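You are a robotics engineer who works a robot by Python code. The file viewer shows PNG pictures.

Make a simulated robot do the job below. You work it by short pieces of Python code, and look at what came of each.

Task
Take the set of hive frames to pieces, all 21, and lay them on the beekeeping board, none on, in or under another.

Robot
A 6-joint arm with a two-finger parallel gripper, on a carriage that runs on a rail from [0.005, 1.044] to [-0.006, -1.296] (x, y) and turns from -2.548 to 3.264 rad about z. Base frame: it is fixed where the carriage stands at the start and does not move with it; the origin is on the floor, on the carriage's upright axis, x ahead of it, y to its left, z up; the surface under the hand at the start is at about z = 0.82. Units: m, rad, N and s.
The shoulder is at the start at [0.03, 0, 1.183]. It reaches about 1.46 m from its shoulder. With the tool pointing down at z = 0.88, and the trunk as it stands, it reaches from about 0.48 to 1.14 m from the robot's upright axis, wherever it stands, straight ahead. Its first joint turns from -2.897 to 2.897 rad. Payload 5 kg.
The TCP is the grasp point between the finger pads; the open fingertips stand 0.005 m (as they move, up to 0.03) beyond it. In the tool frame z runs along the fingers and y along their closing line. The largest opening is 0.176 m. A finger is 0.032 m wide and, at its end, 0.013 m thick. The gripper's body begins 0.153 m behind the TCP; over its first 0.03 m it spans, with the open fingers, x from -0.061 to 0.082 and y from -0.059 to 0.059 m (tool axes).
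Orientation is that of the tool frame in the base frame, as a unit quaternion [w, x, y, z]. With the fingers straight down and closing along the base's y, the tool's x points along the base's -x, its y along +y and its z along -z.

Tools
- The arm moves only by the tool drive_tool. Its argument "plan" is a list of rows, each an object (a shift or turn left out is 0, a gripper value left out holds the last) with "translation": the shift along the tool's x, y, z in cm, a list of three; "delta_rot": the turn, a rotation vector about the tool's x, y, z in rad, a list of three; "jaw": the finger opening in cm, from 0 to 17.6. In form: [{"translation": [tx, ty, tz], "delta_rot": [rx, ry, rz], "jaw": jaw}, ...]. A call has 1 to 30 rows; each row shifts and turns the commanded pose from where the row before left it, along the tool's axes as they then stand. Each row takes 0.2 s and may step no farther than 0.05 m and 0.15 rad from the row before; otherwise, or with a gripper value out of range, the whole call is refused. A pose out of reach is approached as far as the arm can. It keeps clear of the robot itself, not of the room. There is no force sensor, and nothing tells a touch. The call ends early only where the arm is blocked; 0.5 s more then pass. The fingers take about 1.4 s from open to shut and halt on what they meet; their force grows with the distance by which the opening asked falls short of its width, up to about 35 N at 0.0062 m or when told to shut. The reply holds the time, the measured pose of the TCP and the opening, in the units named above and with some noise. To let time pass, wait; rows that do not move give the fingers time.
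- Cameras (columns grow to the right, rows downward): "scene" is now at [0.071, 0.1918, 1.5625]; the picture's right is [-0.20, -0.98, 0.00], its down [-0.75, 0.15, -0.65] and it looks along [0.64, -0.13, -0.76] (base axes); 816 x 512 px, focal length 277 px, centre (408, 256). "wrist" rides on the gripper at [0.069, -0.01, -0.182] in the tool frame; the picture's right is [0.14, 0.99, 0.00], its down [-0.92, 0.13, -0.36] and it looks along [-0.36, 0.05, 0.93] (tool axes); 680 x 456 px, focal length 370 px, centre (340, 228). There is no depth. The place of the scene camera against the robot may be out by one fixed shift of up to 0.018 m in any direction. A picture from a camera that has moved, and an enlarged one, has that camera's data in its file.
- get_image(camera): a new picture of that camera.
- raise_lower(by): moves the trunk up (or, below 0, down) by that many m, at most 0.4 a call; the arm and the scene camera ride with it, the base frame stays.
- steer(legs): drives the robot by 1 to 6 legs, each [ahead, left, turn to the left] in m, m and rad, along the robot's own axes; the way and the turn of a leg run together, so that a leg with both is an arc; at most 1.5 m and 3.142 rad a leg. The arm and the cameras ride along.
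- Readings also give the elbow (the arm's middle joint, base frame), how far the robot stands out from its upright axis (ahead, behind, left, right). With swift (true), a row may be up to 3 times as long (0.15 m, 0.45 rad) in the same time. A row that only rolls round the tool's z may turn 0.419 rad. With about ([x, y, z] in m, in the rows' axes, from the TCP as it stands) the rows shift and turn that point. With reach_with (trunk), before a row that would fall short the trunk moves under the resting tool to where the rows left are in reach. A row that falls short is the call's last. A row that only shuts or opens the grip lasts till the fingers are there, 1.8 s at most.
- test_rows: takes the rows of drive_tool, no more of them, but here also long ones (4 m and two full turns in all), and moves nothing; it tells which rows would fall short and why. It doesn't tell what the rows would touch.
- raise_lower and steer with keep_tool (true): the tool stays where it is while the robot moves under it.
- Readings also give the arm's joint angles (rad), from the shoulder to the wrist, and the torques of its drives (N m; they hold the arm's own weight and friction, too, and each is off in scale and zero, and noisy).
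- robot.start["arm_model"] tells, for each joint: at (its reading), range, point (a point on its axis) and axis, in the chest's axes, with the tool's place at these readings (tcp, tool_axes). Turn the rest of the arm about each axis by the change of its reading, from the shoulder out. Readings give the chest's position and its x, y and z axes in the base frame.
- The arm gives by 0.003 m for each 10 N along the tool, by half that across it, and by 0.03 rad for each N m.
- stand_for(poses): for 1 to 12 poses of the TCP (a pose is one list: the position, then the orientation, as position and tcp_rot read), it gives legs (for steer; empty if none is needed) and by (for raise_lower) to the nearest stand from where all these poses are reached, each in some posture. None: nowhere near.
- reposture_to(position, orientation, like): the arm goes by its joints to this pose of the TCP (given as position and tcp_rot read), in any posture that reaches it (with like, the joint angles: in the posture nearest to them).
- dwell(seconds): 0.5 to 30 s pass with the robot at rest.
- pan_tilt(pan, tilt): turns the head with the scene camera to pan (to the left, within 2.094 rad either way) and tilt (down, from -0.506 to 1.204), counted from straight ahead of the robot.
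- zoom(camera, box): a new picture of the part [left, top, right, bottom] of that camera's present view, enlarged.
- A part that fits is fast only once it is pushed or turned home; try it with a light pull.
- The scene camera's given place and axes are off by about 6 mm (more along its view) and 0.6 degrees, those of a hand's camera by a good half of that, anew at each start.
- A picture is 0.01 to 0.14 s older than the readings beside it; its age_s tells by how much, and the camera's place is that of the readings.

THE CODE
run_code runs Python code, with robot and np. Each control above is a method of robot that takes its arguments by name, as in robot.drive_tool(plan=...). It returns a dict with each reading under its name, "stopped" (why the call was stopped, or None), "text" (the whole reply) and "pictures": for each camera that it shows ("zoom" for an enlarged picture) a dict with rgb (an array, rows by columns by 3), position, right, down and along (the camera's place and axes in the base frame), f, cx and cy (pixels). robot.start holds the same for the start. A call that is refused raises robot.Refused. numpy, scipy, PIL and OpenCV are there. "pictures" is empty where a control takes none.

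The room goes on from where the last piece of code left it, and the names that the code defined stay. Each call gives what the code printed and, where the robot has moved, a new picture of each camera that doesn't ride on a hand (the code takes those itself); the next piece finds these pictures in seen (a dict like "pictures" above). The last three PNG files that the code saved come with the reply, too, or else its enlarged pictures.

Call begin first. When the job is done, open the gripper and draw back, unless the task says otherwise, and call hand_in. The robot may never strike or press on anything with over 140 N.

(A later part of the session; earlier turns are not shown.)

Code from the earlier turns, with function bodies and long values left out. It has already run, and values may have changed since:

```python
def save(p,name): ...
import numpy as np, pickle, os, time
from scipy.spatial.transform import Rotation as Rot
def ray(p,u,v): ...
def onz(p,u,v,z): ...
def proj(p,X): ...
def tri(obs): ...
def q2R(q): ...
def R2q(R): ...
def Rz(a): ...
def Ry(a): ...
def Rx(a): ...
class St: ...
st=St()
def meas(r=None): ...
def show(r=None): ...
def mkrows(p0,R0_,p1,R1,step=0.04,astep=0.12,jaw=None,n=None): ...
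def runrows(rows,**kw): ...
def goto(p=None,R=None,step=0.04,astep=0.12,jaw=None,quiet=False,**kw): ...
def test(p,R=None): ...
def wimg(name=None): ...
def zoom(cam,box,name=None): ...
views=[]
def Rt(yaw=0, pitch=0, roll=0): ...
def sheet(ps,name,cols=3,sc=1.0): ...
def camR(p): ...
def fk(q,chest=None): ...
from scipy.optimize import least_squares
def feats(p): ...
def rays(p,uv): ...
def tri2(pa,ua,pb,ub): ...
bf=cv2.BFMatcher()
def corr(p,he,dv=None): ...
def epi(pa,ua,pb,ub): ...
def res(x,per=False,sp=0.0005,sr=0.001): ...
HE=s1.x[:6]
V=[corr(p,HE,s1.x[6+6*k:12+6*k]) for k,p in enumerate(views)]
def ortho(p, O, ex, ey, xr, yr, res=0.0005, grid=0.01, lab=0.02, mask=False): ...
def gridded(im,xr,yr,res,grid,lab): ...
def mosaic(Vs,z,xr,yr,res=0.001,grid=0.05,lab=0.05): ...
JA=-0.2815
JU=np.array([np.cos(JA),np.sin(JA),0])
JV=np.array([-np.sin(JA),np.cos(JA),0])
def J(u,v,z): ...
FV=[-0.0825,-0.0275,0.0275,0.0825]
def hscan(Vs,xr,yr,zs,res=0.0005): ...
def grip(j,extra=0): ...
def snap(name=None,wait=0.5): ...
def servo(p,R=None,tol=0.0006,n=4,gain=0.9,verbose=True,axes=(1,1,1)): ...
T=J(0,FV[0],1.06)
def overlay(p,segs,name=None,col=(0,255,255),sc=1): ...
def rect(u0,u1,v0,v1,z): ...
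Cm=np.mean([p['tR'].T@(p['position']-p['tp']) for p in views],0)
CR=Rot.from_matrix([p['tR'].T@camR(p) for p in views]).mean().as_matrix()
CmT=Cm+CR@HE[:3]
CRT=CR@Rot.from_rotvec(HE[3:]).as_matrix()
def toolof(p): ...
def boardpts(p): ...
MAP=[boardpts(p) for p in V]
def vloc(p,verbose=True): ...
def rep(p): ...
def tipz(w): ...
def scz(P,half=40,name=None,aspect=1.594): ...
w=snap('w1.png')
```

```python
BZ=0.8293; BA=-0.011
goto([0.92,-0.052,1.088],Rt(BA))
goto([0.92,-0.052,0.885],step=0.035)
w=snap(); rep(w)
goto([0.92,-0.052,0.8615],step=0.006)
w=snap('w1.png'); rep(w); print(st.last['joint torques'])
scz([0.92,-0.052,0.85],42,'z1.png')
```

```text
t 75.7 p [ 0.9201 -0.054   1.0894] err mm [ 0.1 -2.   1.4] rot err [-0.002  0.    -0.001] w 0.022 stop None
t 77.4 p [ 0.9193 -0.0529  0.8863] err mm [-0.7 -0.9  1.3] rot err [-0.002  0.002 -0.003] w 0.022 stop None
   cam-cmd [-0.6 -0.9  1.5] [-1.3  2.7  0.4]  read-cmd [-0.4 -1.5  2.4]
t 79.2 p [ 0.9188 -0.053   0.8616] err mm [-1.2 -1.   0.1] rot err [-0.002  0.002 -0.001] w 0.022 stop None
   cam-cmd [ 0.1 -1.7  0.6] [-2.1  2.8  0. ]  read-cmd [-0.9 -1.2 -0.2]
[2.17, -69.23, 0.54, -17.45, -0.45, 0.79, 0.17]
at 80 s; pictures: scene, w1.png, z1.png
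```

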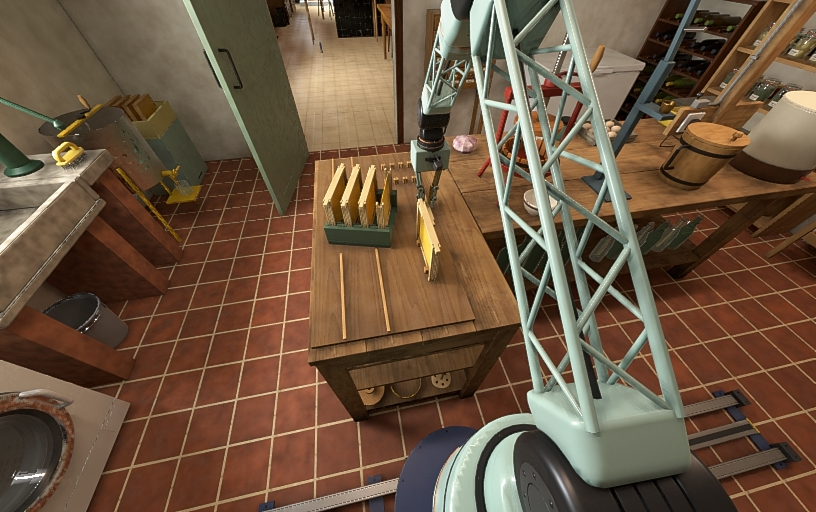

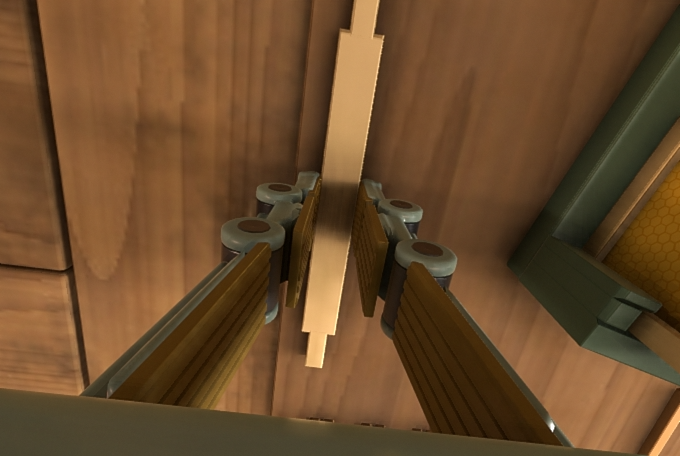

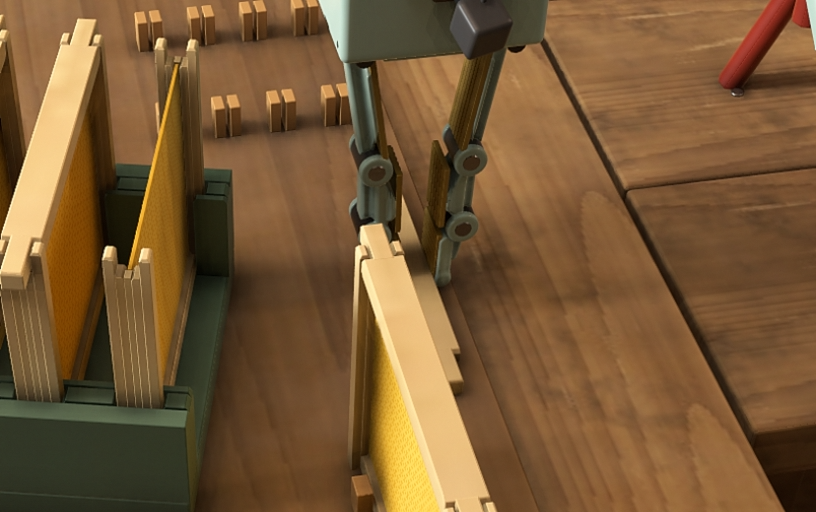

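```python
grip(3.2); goto(st.p+[0,0,0.03],step=0.01); goto([0.92,-0.052,1.09])
wa=snap()
def pick_top(k,pitch=0.0,du=0.0):
    R=Rt(JA,pitch); tz=R[:,2]
    tip=J(du,FV[k],0.9995+0.016*np.sin(pitch)*0.3); T=tip-tz*tipz(0.022)
    goto([T[0],T[1],1.09],R,jaw=3.6); goto(T+[0,0,0.025],step=0.02); goto(T,step=0.008)
    grip(0); print('grip',st.last['width'])
    assert 0.018<st.last['width']<0.025
    goto(T+[0,0,0.008],step=0.002,quiet=True); goto(T+[0,0,0.028],step=0.005,quiet=True); goto(T+[0,0,0.062],step=0.017)
    return T
def place_top(x,y,T,k,pitch=0.0,du=0.0):
    R=Rt(BA,pitch); off=Rz(BA-JA)@(T-J(0,FV[k],0.997)); P=np.array([x,y,BZ+0.0006])+off
    goto([P[0],P[1],1.09],R); goto(P+[0,0,0.022],step=0.035); goto(P,step=0.006)
    w=snap(); rep(w); print(st.last['joint torques'])
    return w
T=pick_top(1)
wb=snap(); sheet([wa,wb],'m1.png',2); scz(J(0,FV[1],0.99),45,'z1.png')
```

```text
t 81.4 p [ 0.918  -0.0546  0.8933] err mm [-2.  -2.6  1.8] rot err [-0.002  0.    -0.001] w 0.0317 stop None
t 82.8 p [ 0.9255 -0.0544  1.0926] err mm [ 5.5 -2.4  2.6] rot err [ 0.     0.    -0.001] w 0.0317 stop None
t 84.9 p [0.8615 0.1718 1.0926] err mm [1.1 1.2 2.6] rot err [-0.008 -0.001 -0.003] w 0.0356 stop None
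t 85.7 p [0.8603 0.1704 1.056 ] err mm [-0.1 -0.2  2.6] rot err [ 0.     0.002 -0.001] w 0.036 stop None
t 86.9 p [0.8606 0.1697 1.0288] err mm [ 0.2 -0.9  0.4] rot err [ 0.002 -0.    -0.001] w 0.0355 stop None
grip 0.022
t 90.8 p [0.861  0.1693 1.0908] err mm [ 0.6 -1.3  0.4] rot err [ 0.002  0.002 -0.001] w 0.022 stop None
at 91 s; pictures: scene, m1.png, z1.png
```

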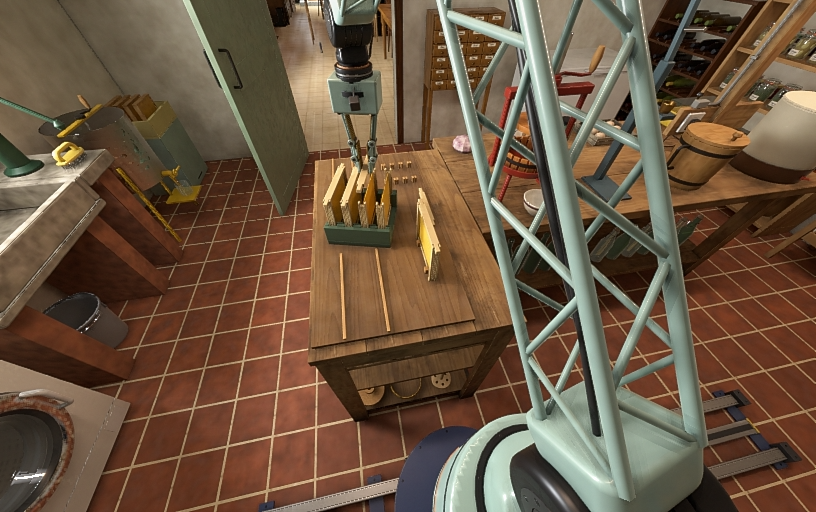

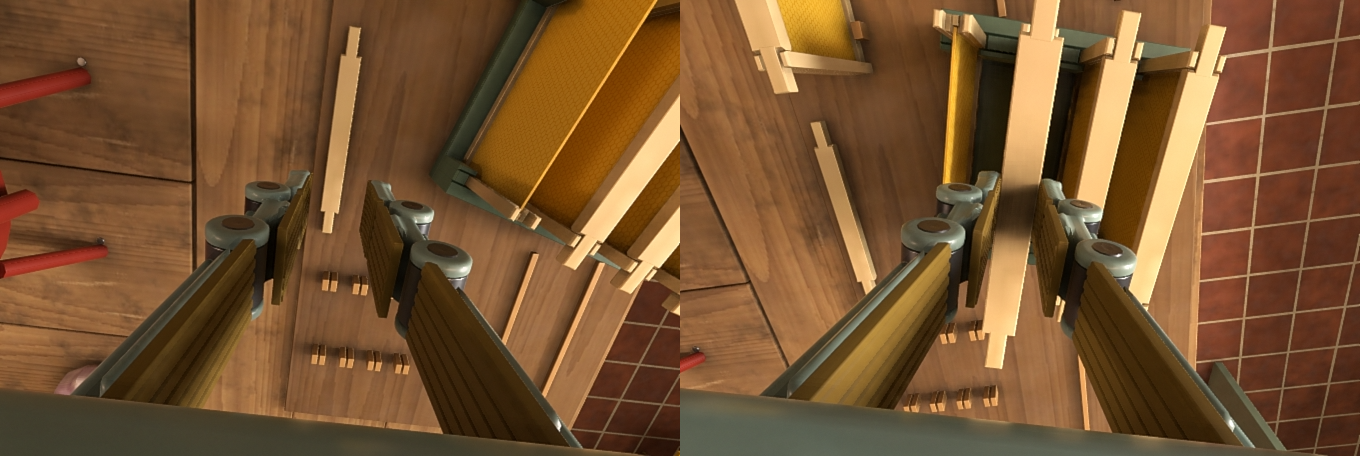

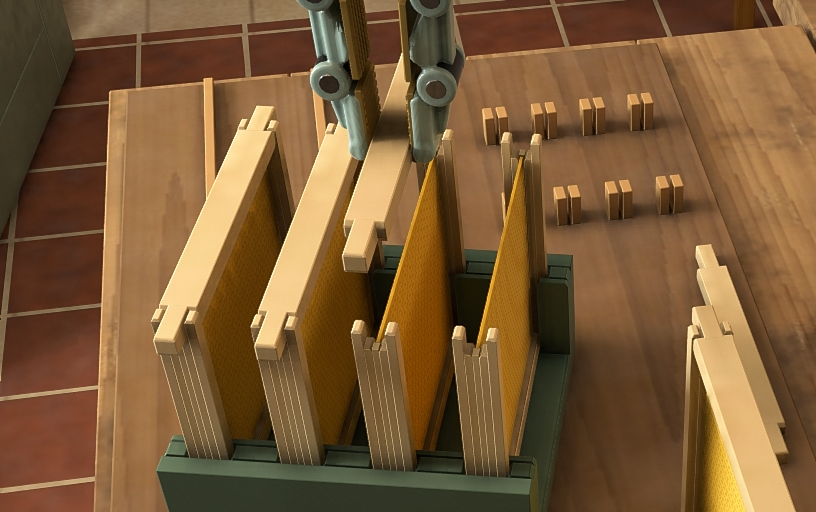

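```python
wa=place_top(0.92,-0.007,T,1)
def release_up(j=3.0,z=1.09):
    grip(j); goto(st.p+[0,0,0.02],step=0.007,quiet=True); goto([st.p[0],st.p[1],z],step=0.035)
release_up(); wb=snap()
def pick_top(k,pitch=0.0,du=0.0):
    R=Rt(JA,pitch); tz=R[:,2]
    tip=J(du,FV[k],0.9995+0.016*np.sin(pitch)*0.6); T=tip-tz*tipz(0.022)
    goto([T[0],T[1],1.09],R,jaw=3.6); goto(T+[0,0,0.025],step=0.02); goto(T,step=0.008)
    grip(0); print('grip',st.last['width'])
    assert 0.018<st.last['width']<0.025
    goto(T+[0,0,0.008],step=0.002,quiet=True); goto(T+[0,0,0.028],step=0.005,quiet=True); goto(T+[0,0,0.062],step=0.017)
    return T
T=pick_top(2,0.2,-0.01)
wc=snap()
P=np.array([1.152,0.263,BZ+0.0006])+Rz(BA-JA)@(T-J(0,FV[2],0.997)); print(P,test(P,Rt(BA,0.2)),test([P[0],P[1],1.09],Rt(BA,0.2)))
sheet([wa,wb,wc],'m1.png',2); scz(J(0,FV[1],0.99),45,'z1.png')
```

```text
t 92.8 p [ 0.923  -0.0079  1.0905] err mm [ 3.  -0.9  0.5] rot err [-0.002  0.    -0.003] w 0.022 stop None
t 94.5 p [ 0.9212 -0.009   0.8833] err mm [ 1.2 -2.  -0. ] rot err [ 0.     0.    -0.003] w 0.022 stop None
t 95.8 p [ 0.9201 -0.0085  0.8631] err mm [ 0.1 -1.5  1.8] rot err [ 0.     0.    -0.003] w 0.022 stop None
   cam-cmd [ 1.7 -1.6  2.6] [-0.4 -2.2 -2.1]  read-cmd [ 0.1 -1.5  1.8]
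[2.59, -68.78, 0.39, -17.47, -0.38, 0.72, 0.14]
t 99.6 p [ 0.9208 -0.0071  1.0909] err mm [ 0.8 -0.1  0.9] rot err [-0.    -0.002 -0.003] w 0.0301 stop None
t 101.9 p [0.8607 0.227  1.0923] err mm [ 0.2 -0.8  2.3] rot err [-0.011 -0.003  0.   ] w 0.0362 stop None
t 102.7 p [0.8593 0.2278 1.0544] err mm [-1.2  0.  -0.3] rot err [-0.    -0.002  0.001] w 0.0362 stop None
t 103.8 p [0.8603 0.2268 1.0316] err mm [-0.2 -1.   1.9] rot err [ 0.002 -0.003  0.001] w 0.0362 stop None
grip 0.0221
t 107.9 p [0.8618 0.2261 1.0934] err mm [ 1.3 -1.7  1.7] rot err [ 0.002 -0.001 -0.001] w 0.0221 stop None
[1.1363 0.2632 0.8626] every row is in reach every row is in reach
at 108 s; pictures: scene, m1.png, z1.png
```

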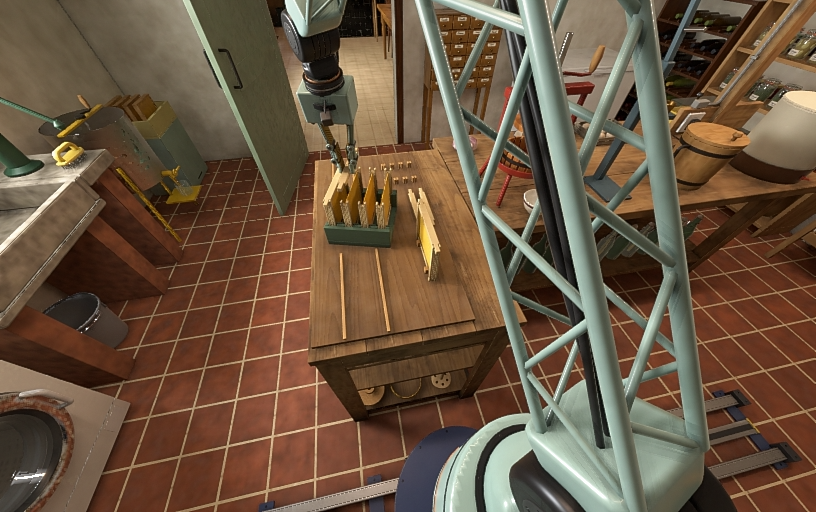

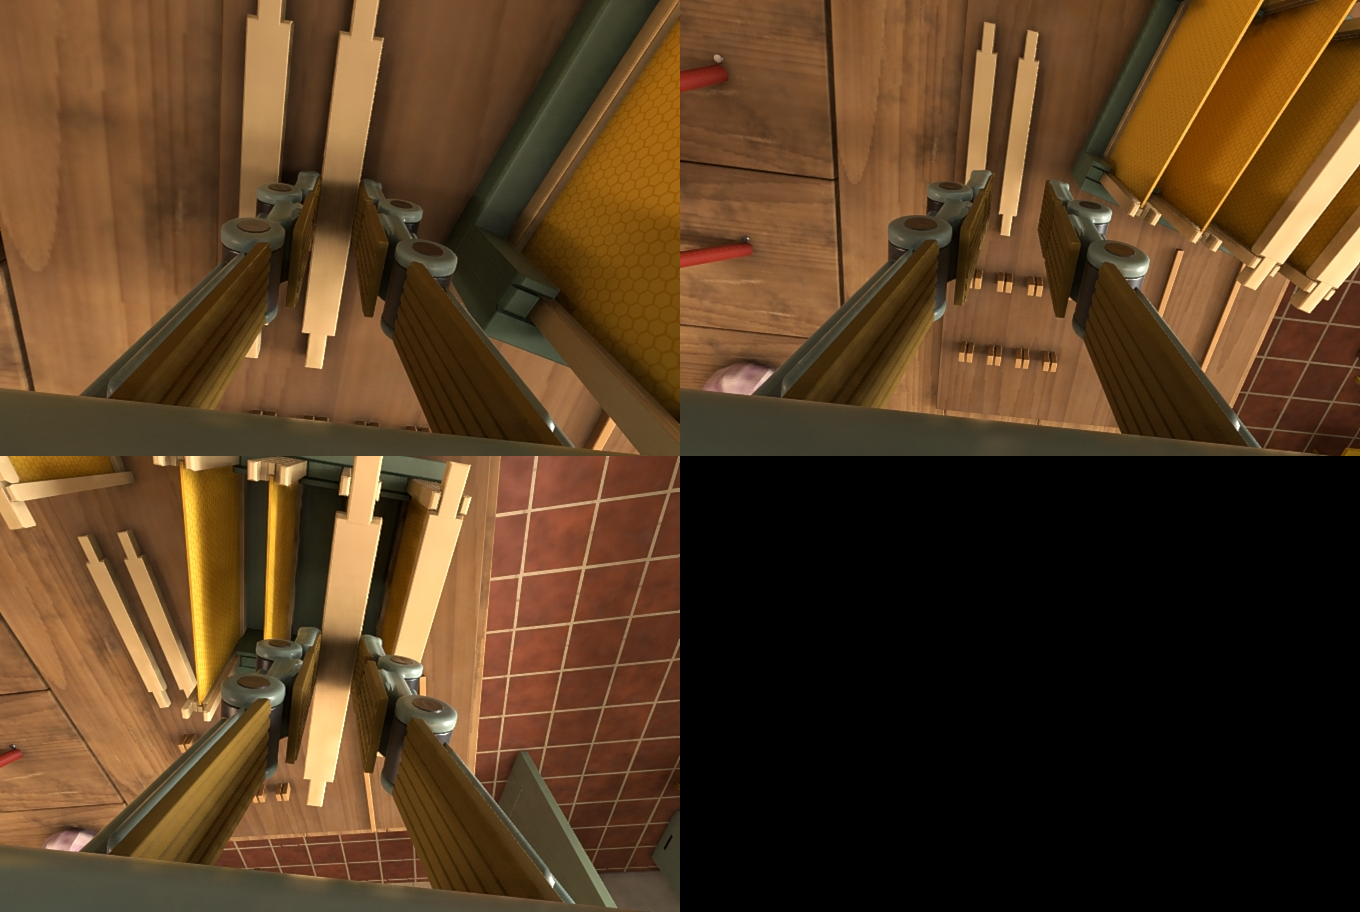

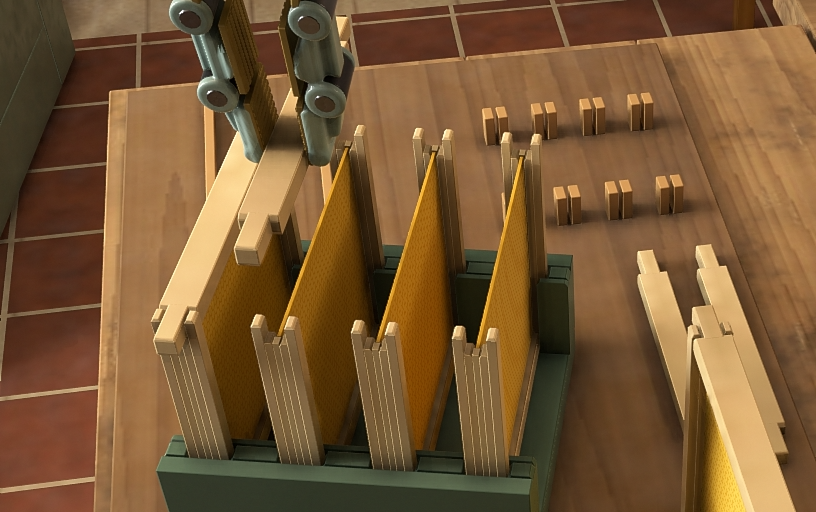

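```python
P=np.array([1.17,0.263,BZ+0.0006])+Rz(BA-JA)@(T-J(0,FV[2],0.997)); t1,t2=test(P,Rt(BA,0.2)),test([P[0],P[1],1.09],Rt(BA,0.2)); print(t1,t2)
assert t1.startswith('every') and t2.startswith('every')
wa=place_top(1.17,0.263,T,2,0.2)
save(wa,'w1.png'); scz([1.1,0.26,0.95],42,'z1.png')
```

```text
every row is in reach every row is in reach
t 110.6 p [1.1545 0.2615 1.0918] err mm [ 0.2 -1.7  1.8] rot err [ 0.001  0.002 -0.001] w 0.0221 stop None
t 112.2 p [1.1545 0.2629 0.8865] err mm [ 0.2 -0.3  1.9] rot err [-0.003  0.002 -0.003] w 0.0221 stop None
t 113.4 p [1.1543 0.2638 0.8656] err mm [0.  0.6 3. ] rot err [-0.001  0.004 -0.003] w 0.0221 stop None
   cam-cmd [-0.1  0.8  2.6] [ 0.3  1.1 -0.2]  read-cmd [0.2 0.  3.2]
[2.24, -82.66, 0.09, -23.6, -0.56, 0.19, 0.09]
at 114 s; pictures: scene, w1.png, z1.png
```

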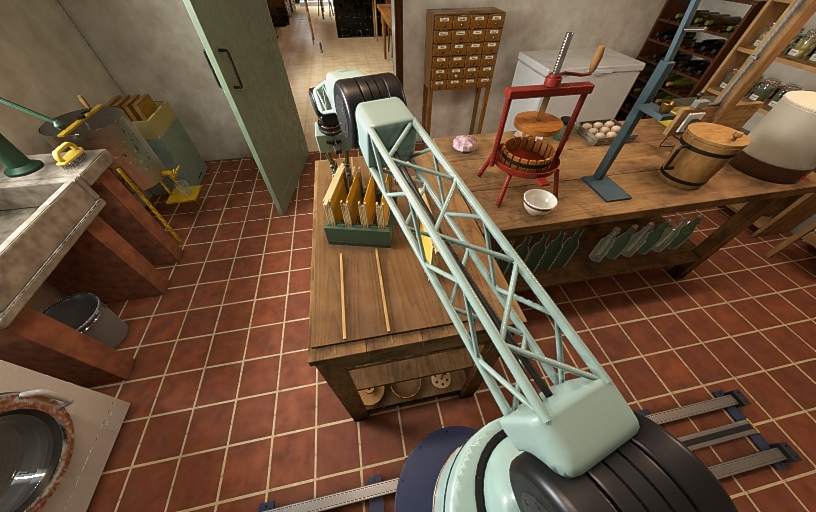

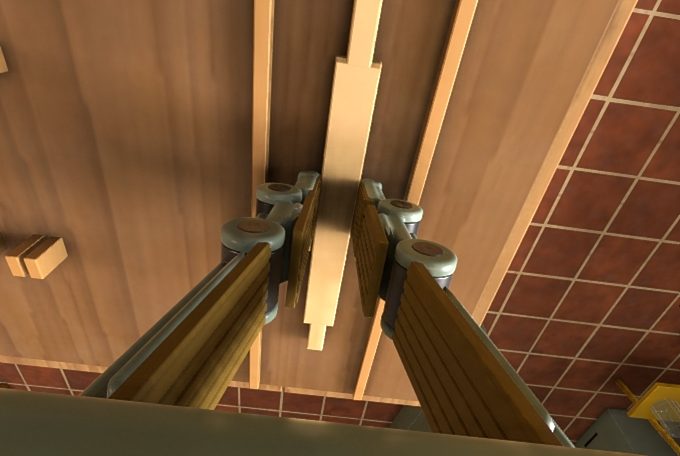

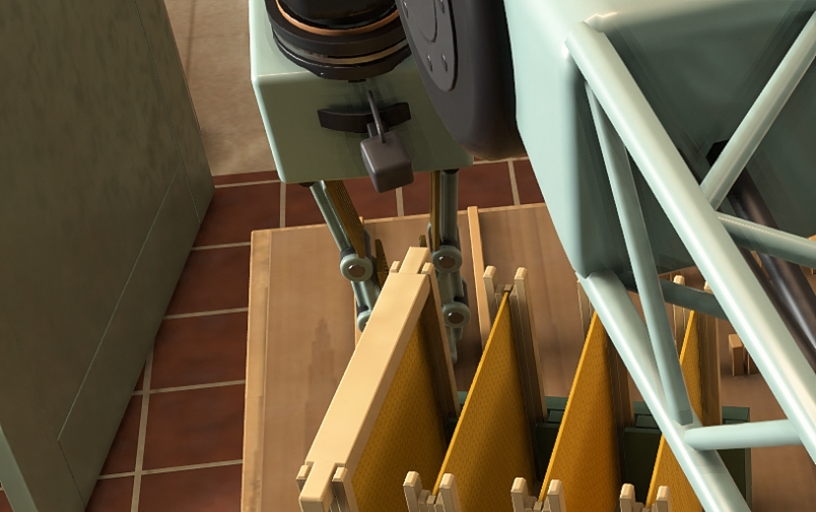

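```python
goto(st.p+[0,0,-0.002]); print(st.last['joint torques'])
release_up(); wa=snap()
T=pick_top(3,0.2,-0.01)
wb=snap()
P=np.array([1.14,0.344,BZ+0.0006])+Rz(BA-JA)@(T-J(0,FV[3],0.997)); t1,t2=test(P,Rt(BA,0.2)),test([P[0],P[1],1.09],Rt(BA,0.2)); print(t1,t2)
sheet([wa,wb],'m1.png',2); scz(J(0,FV[2],0.99),45,'z1.png')
```

```text
t 114.6 p [1.155  0.263  0.8635] err mm [ 0.7 -0.2  2.9] rot err [-0.003  0.004 -0.001] w 0.0221 stop None
[2.48, -80.74, 0.14, -22.39, -0.61, 0.47, 0.16]
t 118.2 p [1.1528 0.2623 1.0905] err mm [-1.5 -0.9  0.5] rot err [-0.001  0.002 -0.003] w 0.03 stop None
t 120.9 p [0.8713 0.28   1.0903] err mm [-4.5 -0.6  0.3] rot err [-0.002 -0.008  0.005] w 0.0362 stop None
t 121.8 p [0.8743 0.278  1.0541] err mm [-1.5 -2.6 -0.6] rot err [-0.003  0.     0.005] w 0.0362 stop None
t 123.1 p [0.8762 0.2796 1.0314] err mm [ 0.4 -1.   1.7] rot err [-0.003  0.     0.005] w 0.0362 stop None
grip 0.022
t 127.0 p [0.8774 0.2793 1.0936] err mm [ 1.6 -1.3  1.9] rot err [-0.     0.002  0.005] w 0.022 stop None
every row is in reach every row is in reach
at 127 s; pictures: scene, m1.png, z1.png
```

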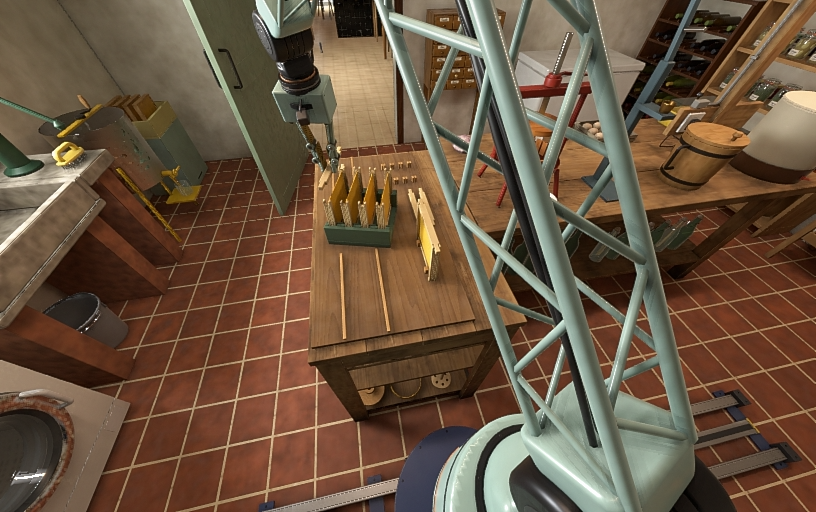

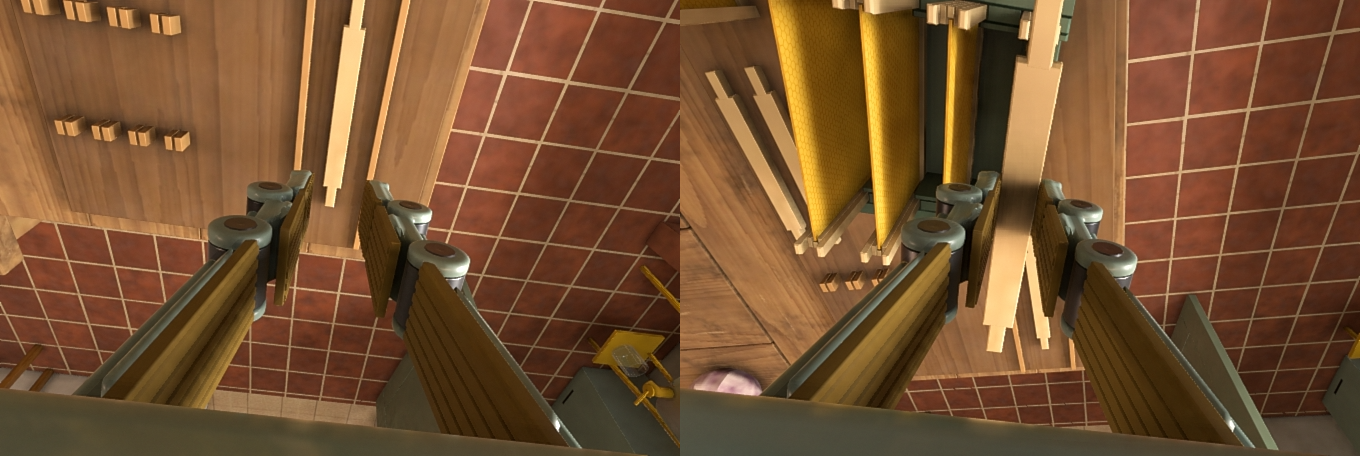

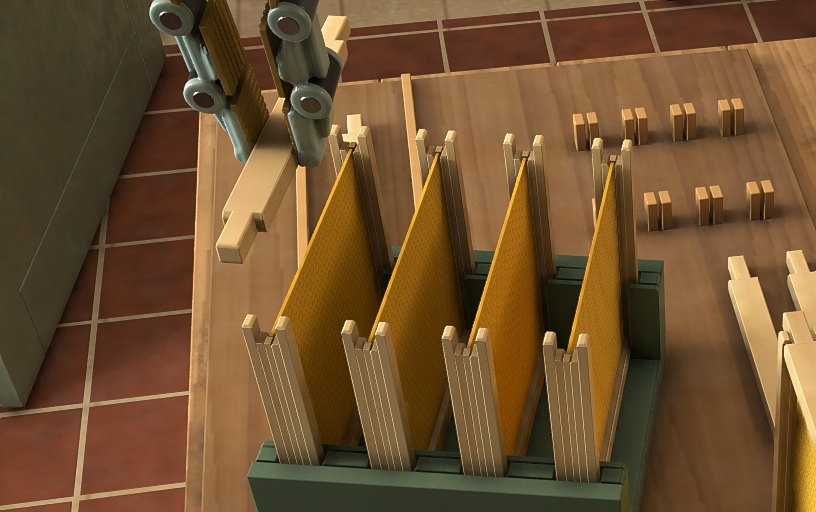

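```python
wa=place_top(1.14,0.346,T,3,0.2)
goto(st.p+[0,0,-0.0012]); release_up(); wb=snap()
goto(J(-0.0,0.0,1.10),Rt(JA,0.0),jaw=12); wc=vloc(snap(wait=0.8))
sheet([wa,wb,wc],'m1.png',2)
ortho(wc,J(0,0,0.996),JU,JV,(-0.13,0.13),(-0.11,0.11),0.0003).save('m2.png')
```

```text
t 129.5 p [1.1252 0.3485 1.0937] err mm [0.9 2.3 3.7] rot err [ 0.005 -0.002  0.001] w 0.022 stop None
t 131.1 p [1.123  0.3434 0.8884] err mm [-1.3 -2.8  3.8] rot err [ 0.005 -0.002 -0.001] w 0.022 stop None
t 132.4 p [1.1249 0.3453 0.8655] err mm [ 0.6 -0.9  2.9] rot err [ 0.005 -0.002  0.001] w 0.022 stop None
   cam-cmd [ 0.3 -2.8  2.5] [ 3.8 -2.1  1.5]  read-cmd [-1.  -2.7  3.1]
[2.19, -82.34, 0.35, -23.58, -0.58, 0.25, 0.11]
t 133.4 p [1.1245 0.3429 0.8631] err mm [ 0.2 -3.3  1.7] rot err [ 0.005 -0.     0.001] w 0.022 stop None
t 136.8 p [1.1255 0.3459 1.0908] err mm [ 1.2 -0.3  0.8] rot err [ 0.005 -0.002 -0.001] w 0.0301 stop None
t 139.7 p [0.8683 0.1943 1.101 ] err mm [ 0.3 -2.7  1. ] rot err [ 0.004 -0.001  0.003] w 0.1202 stop None
   vloc n 561 [-0.7  0.2  1.  -0.1 -0.1 -1.1] med 0.25
at 140 s; pictures: scene, m1.png, m2.png
```

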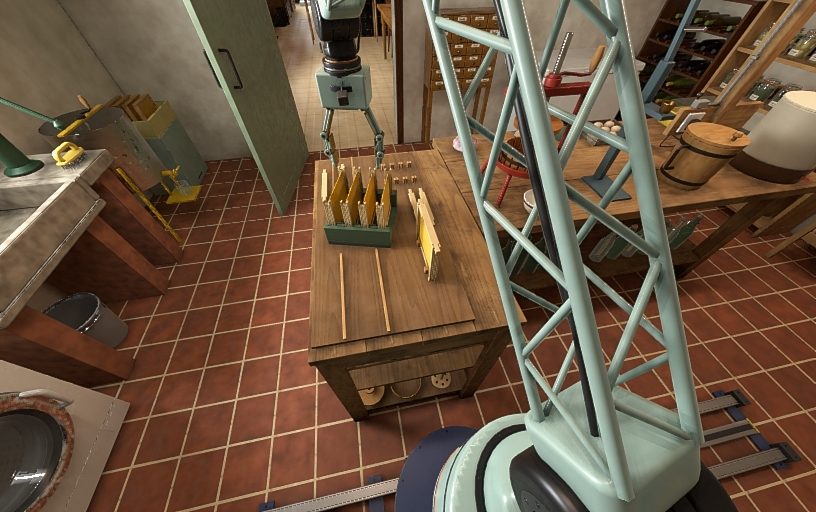

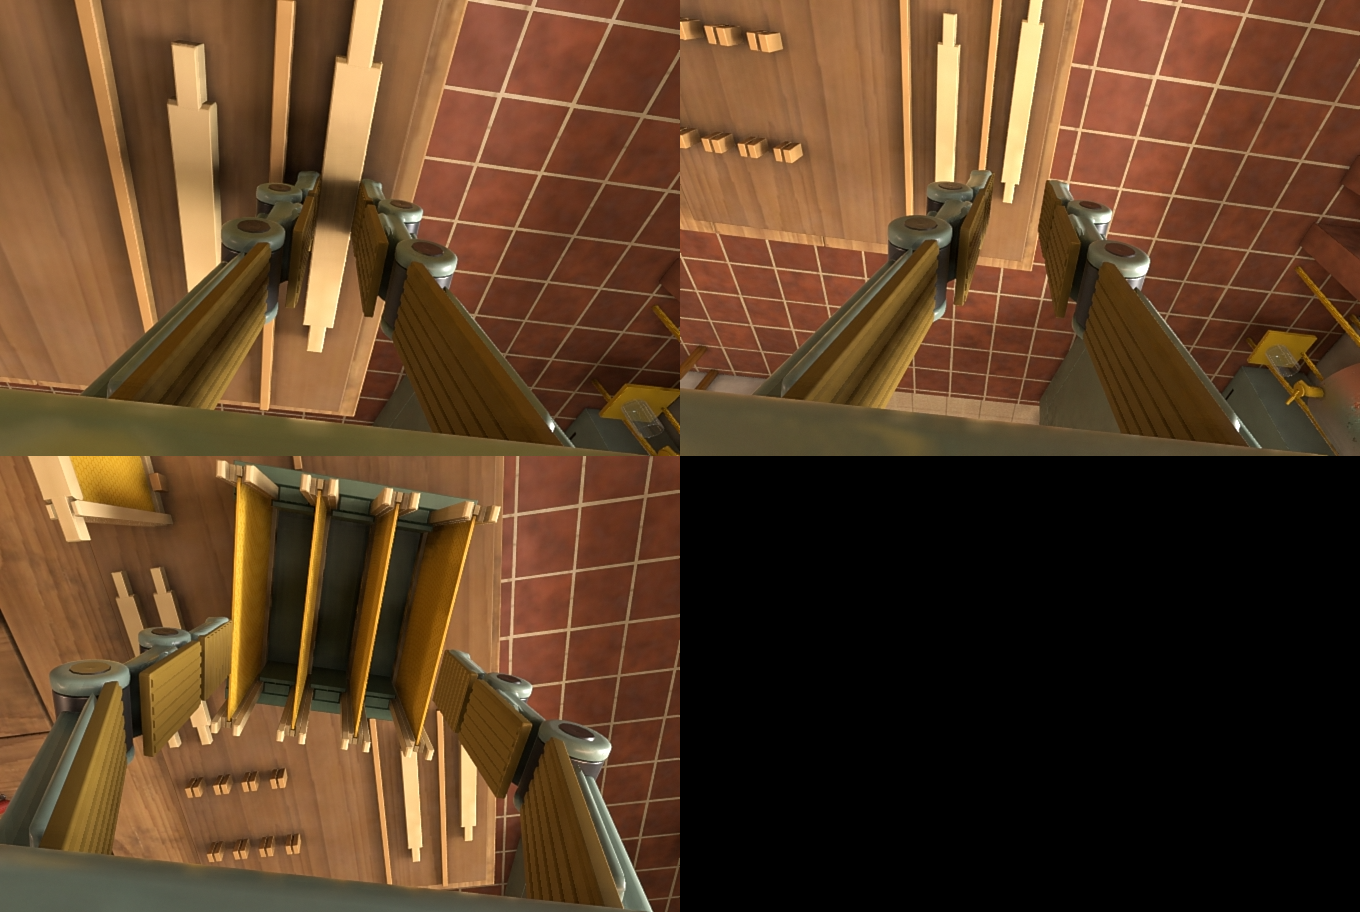

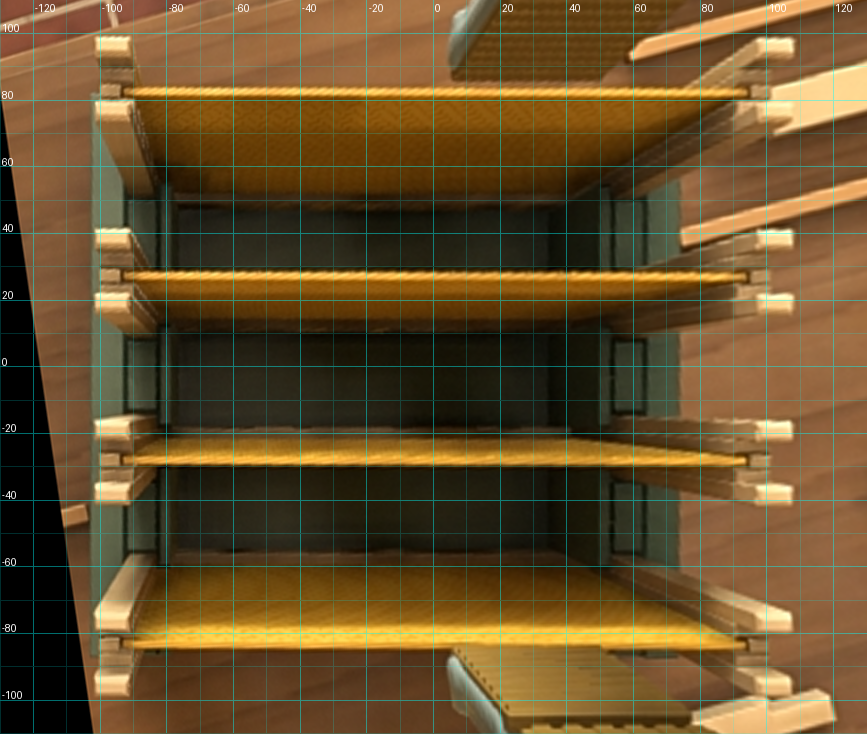

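```python
def wz(w,P,half,name=None):
    # zoom of wrist around world point P; uses the refined pose of w
    c=proj(w,P); x0=int(np.clip(round(c[0]-half*1.491),0,680-2*half*1.491)); y0=int(np.clip(round(c[1]-half),0,456-2*half))
    z=dict(zoom('wrist',[x0,y0,x0+int(2*half*1.491),y0+2*half]))
    for k in ('position','right','down','along'): z[k]=w[k]
    if name: save(z,name)
    return z
zs=wz(wc,J(-0.09,FV[1],0.996),38,'z1.png')
goto([1.13,0.024,1.10],Rt(0,0.1),jaw=12); goto([1.13,0.024,0.93],step=0.03)
wh=vloc(snap(wait=0.8)); rep(wh)
za=wz(wh,[1.103,0.0175,0.854],80); zb=wz(wh,[1.223,0.016,0.854],70)
A=ortho(za,[0,0,0.8543],[0,1,0],[-1,0,0],(-0.06,0.095),(-1.125,-1.085),0.00012,0.005,0.01)
B=ortho(zb,[0,0,0.8543],[0,1,0],[-1,0,0],(-0.06,0.095),(-1.245,-1.205),0.00012,0.005,0.01)
sheet([A,B],'m1.png',1); sheet([za,zb],'m2.png',2)
```

```text
t 142.7 p [1.131  0.0233 1.1012] err mm [ 1.  -0.7  1.2] rot err [-0.    -0.002  0.002] w 0.1202 stop None
t 144.4 p [1.1302 0.0272 0.9289] err mm [ 0.2  3.2 -1.1] rot err [-0.002 -0.002  0.002] w 0.1202 stop None
   vloc n 387 [-0.6  0.9 -1.4  0.1 -0.2 -0.9] med 0.41
   cam-cmd [ 0.5  1.8 -1.8] [-1.5 -4.9  0.5]  read-cmd [ 0.4  2.8 -1.5]
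at 145 s; pictures: scene, z1.png, m1.png, m2.png
```

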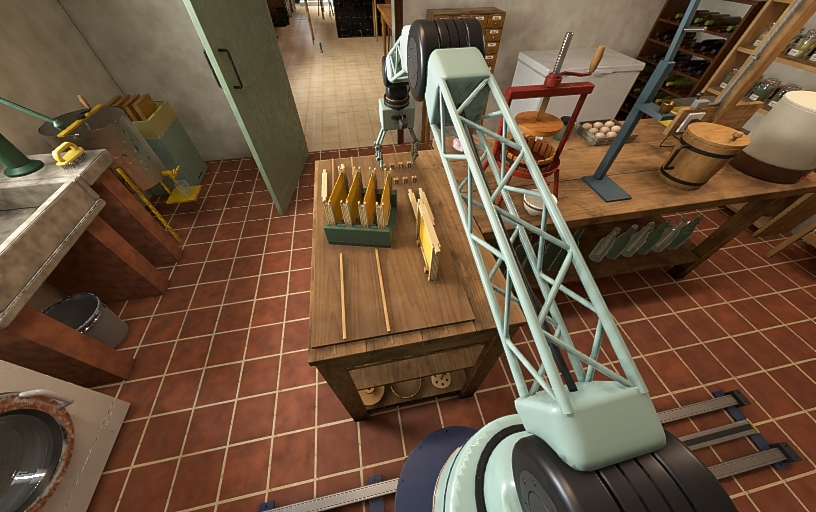

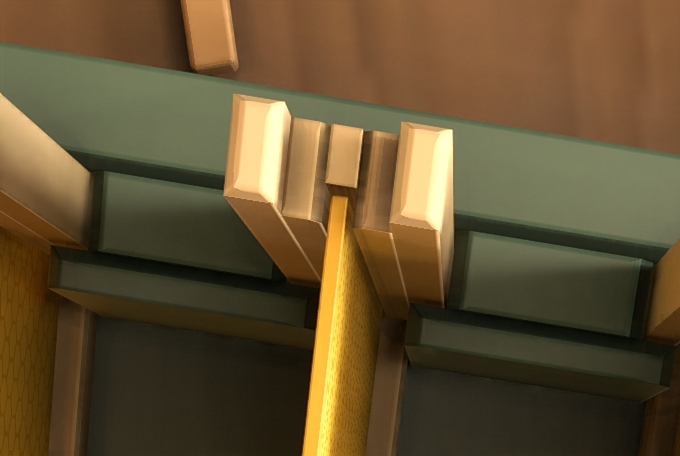

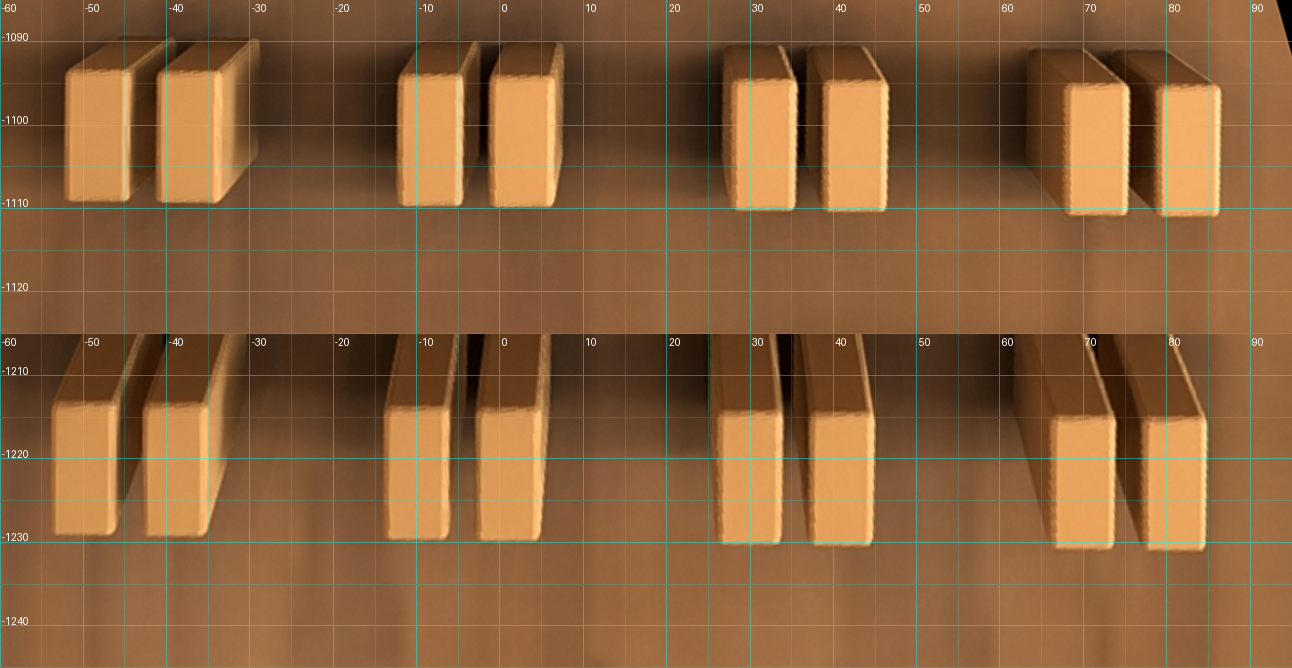

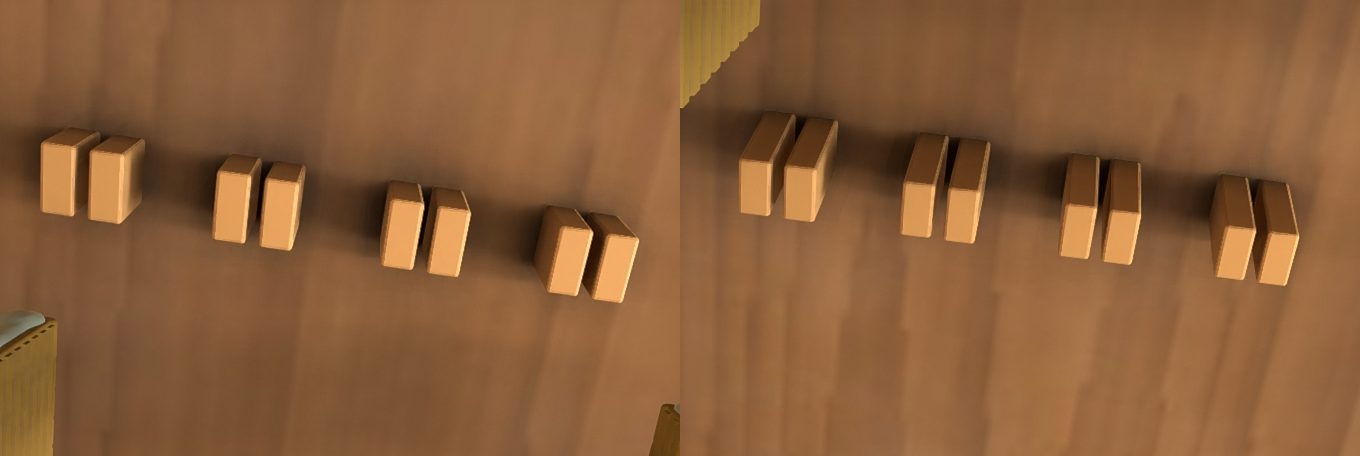

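```python
HY=[-0.0428,-0.0028,0.0372,0.0772]; HA=-0.0133
goto([1.13,0.024,1.09],step=0.035)
SP=0.25
def sheet_T(k):
    R=Rt(JA,SP); return J(0.0,FV[k],0.974)-R[:,2]*tipz(0.002),R
T,R=sheet_T(0)
goto([T[0],T[1],1.09],R,jaw=2.0); goto(T+[0,0,0.035],step=0.015); goto(T,step=0.008)
w=vloc(snap()); rep(w)
tp,tR=toolof(w); print('v err',(tp+tR[:,2]*0.02-J(0,FV[0],0))@JV)
z=wz(w,J(-0.03,FV[0],0.99),110)
overlay(z,[[J(-.093,FV[0],0.996),J(.093,FV[0],0.996)]],'z1.png')
scz(J(0,FV[0],0.98),42,'z2.png')
```

```text
t 146.6 p [1.1322 0.0228 1.0912] err mm [ 2.2 -1.2  1.2] rot err [-0.002 -0.008 -0.   ] w 0.1202 stop None
t 149.1 p [0.8357 0.1186 1.0884] err mm [-3.  -1.  -1.6] rot err [ 0.002 -0.001  0.005] w 0.0194 stop None
t 150.4 p [0.8381 0.1191 1.0361] err mm [-0.6 -0.5  1.2] rot err [ 0.    -0.001  0.005] w 0.0194 stop None
t 152.5 p [0.8395 0.1194 1.0017] err mm [ 0.8 -0.2  1.8] rot err [ 0.002 -0.003  0.007] w 0.0194 stop None
   vloc n 44 [-0.3  1.4  0.6  0.1 -0.3  0.7] med 0.29
   cam-cmd [1.  0.8 1.1] [ 2.  -0.5  3.4]  read-cmd [ 0.9 -0.2  1.4]
v err 0.0010624971938722663
at 153 s; pictures: scene, z1.png, z2.png
```

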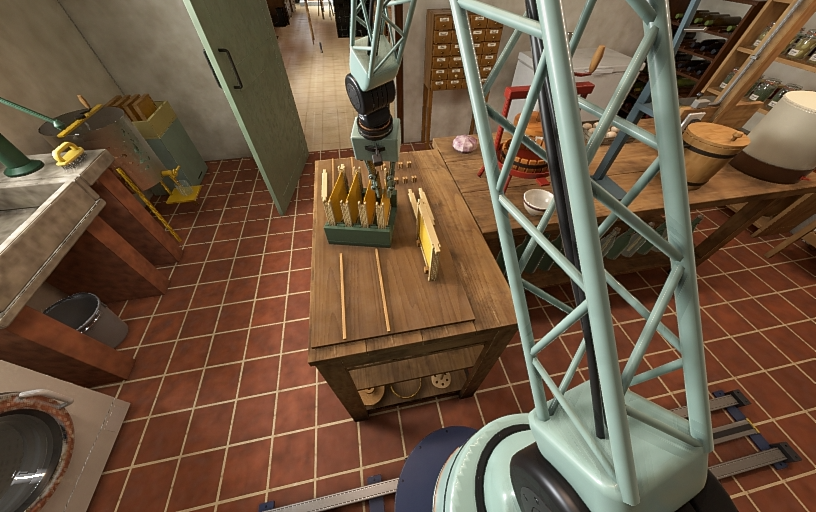

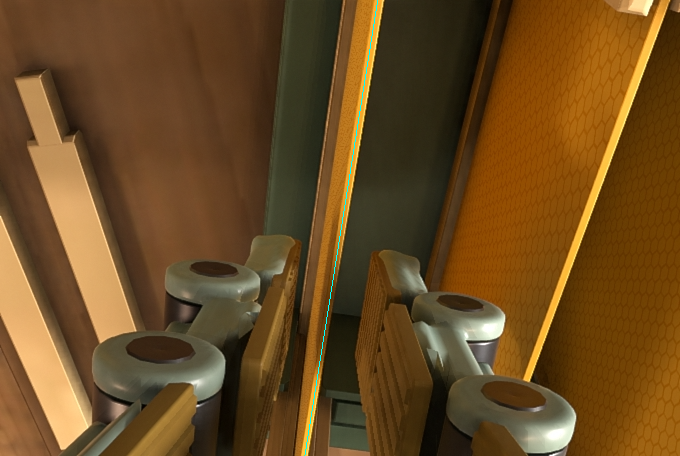

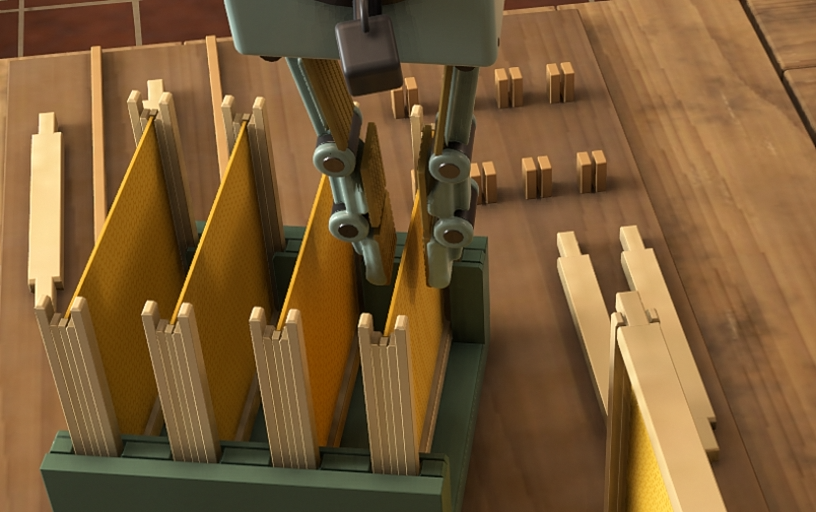

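```python
goto(st.p-JV*0.0008,Rt(JA-0.002,SP))
grip(0.8); grip(0); show()
goto(st.p+[0,0,0.009],step=0.002,quiet=True); goto(st.p+[0,0,0.016],step=0.004); print(st.last['joint torques'])
w=snap('w1.png'); rep(w)
scz(J(0,FV[0],0.96),42,'z2.png')
```

```text
t 153.5 p [0.8392 0.1184 1.0015] err mm [ 0.7 -0.4  1.6] rot err [ 0.003 -0.002 -0.001] w 0.0194 stop None
t 154.7 p [0.8393 0.1184 1.0015] err mm [ 0.8 -0.4  1.6] rot err [ 0.003 -0.002 -0.001] w 0.0018 stop None
t 157.3 p [0.8386 0.1192 1.0268] err mm [0.1 0.4 1.9] rot err [ 0.003 -0.002 -0.001] w 0.0018 stop None
[2.61, -53.92, 0.44, -17.71, -0.56, 0.1, 0.09]
   cam-cmd [0.9 0.9 1.5] [ 4.4 -2.9 -2.6]  read-cmd [0.4 0.2 1.2]
at 158 s; pictures: scene, w1.png, z2.png
```

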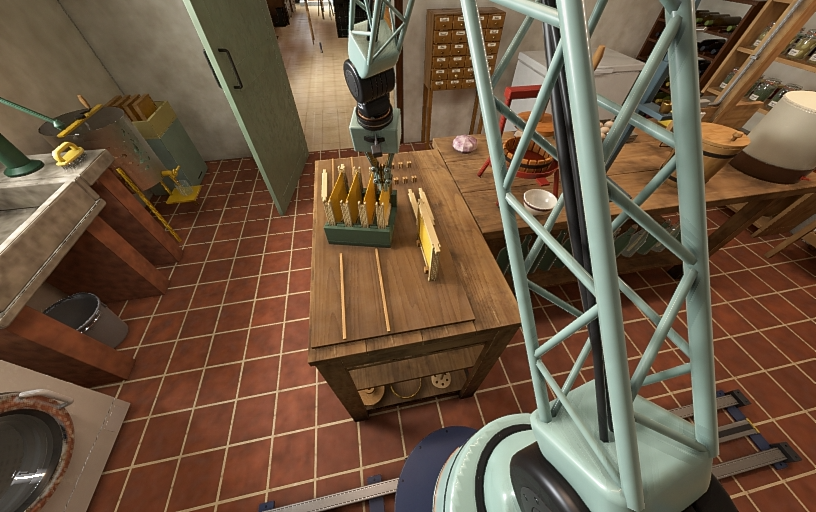

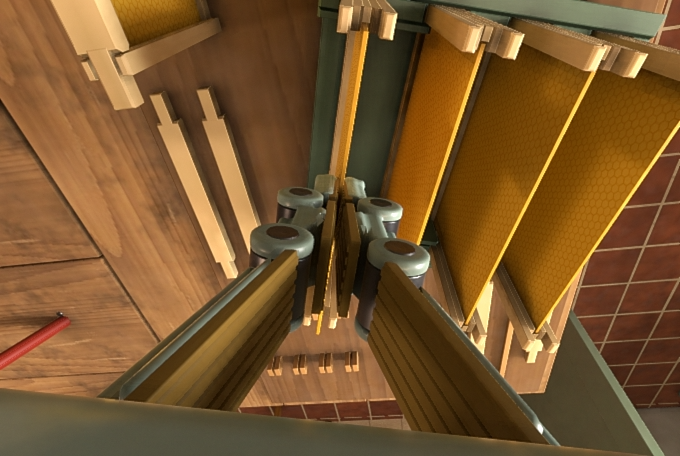

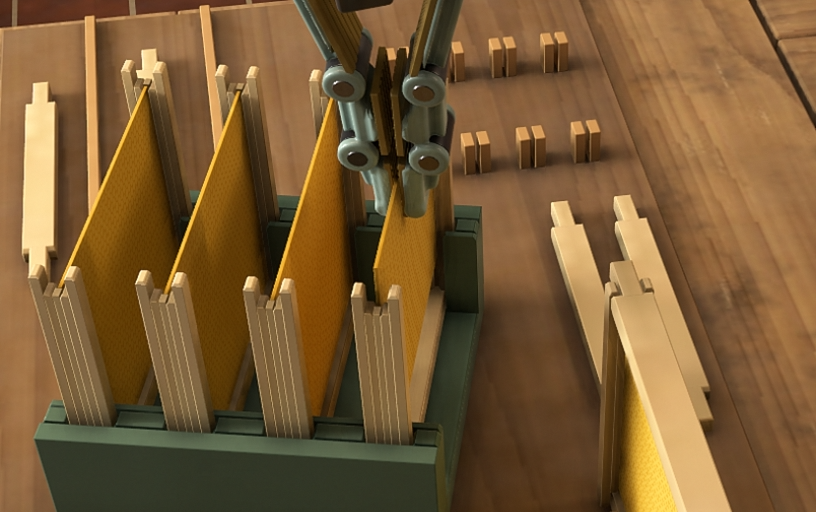

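```python
goto(st.p+[0,0,0.06],step=0.005)
z1=scz(J(0,FV[0],1.0),42)
goto(st.p+[0,0,0.065],step=0.005); goto(st.p+[0,0,0.025],step=0.012)
w=snap('w1.png'); rep(w)
z2=scz(J(0,FV[0],1.04),60)
sheet([z1,z2],'m1.png',2,0.85)
```

```text
t 160.6 p [0.8397 0.1174 1.0863] err mm [ 1.2 -1.4  1.4] rot err [ 0.005 -0.002 -0.001] w 0.0018 stop None
t 163.7 p [0.8382 0.1184 1.1515] err mm [-0.3 -0.4  1.6] rot err [ 0.003 -0.002 -0.001] w 0.0018 stop None
t 164.8 p [0.8388 0.1202 1.1749] err mm [ 0.3  1.4 -0. ] rot err [ 0.003 -0.002 -0.001] w 0.0018 stop None
   cam-cmd [-0.8 -0.2  1.5] [ 2.2 -1.5 -0.7]  read-cmd [0.1 1.3 0.2]
at 165 s; pictures: scene, w1.png, m1.png
```

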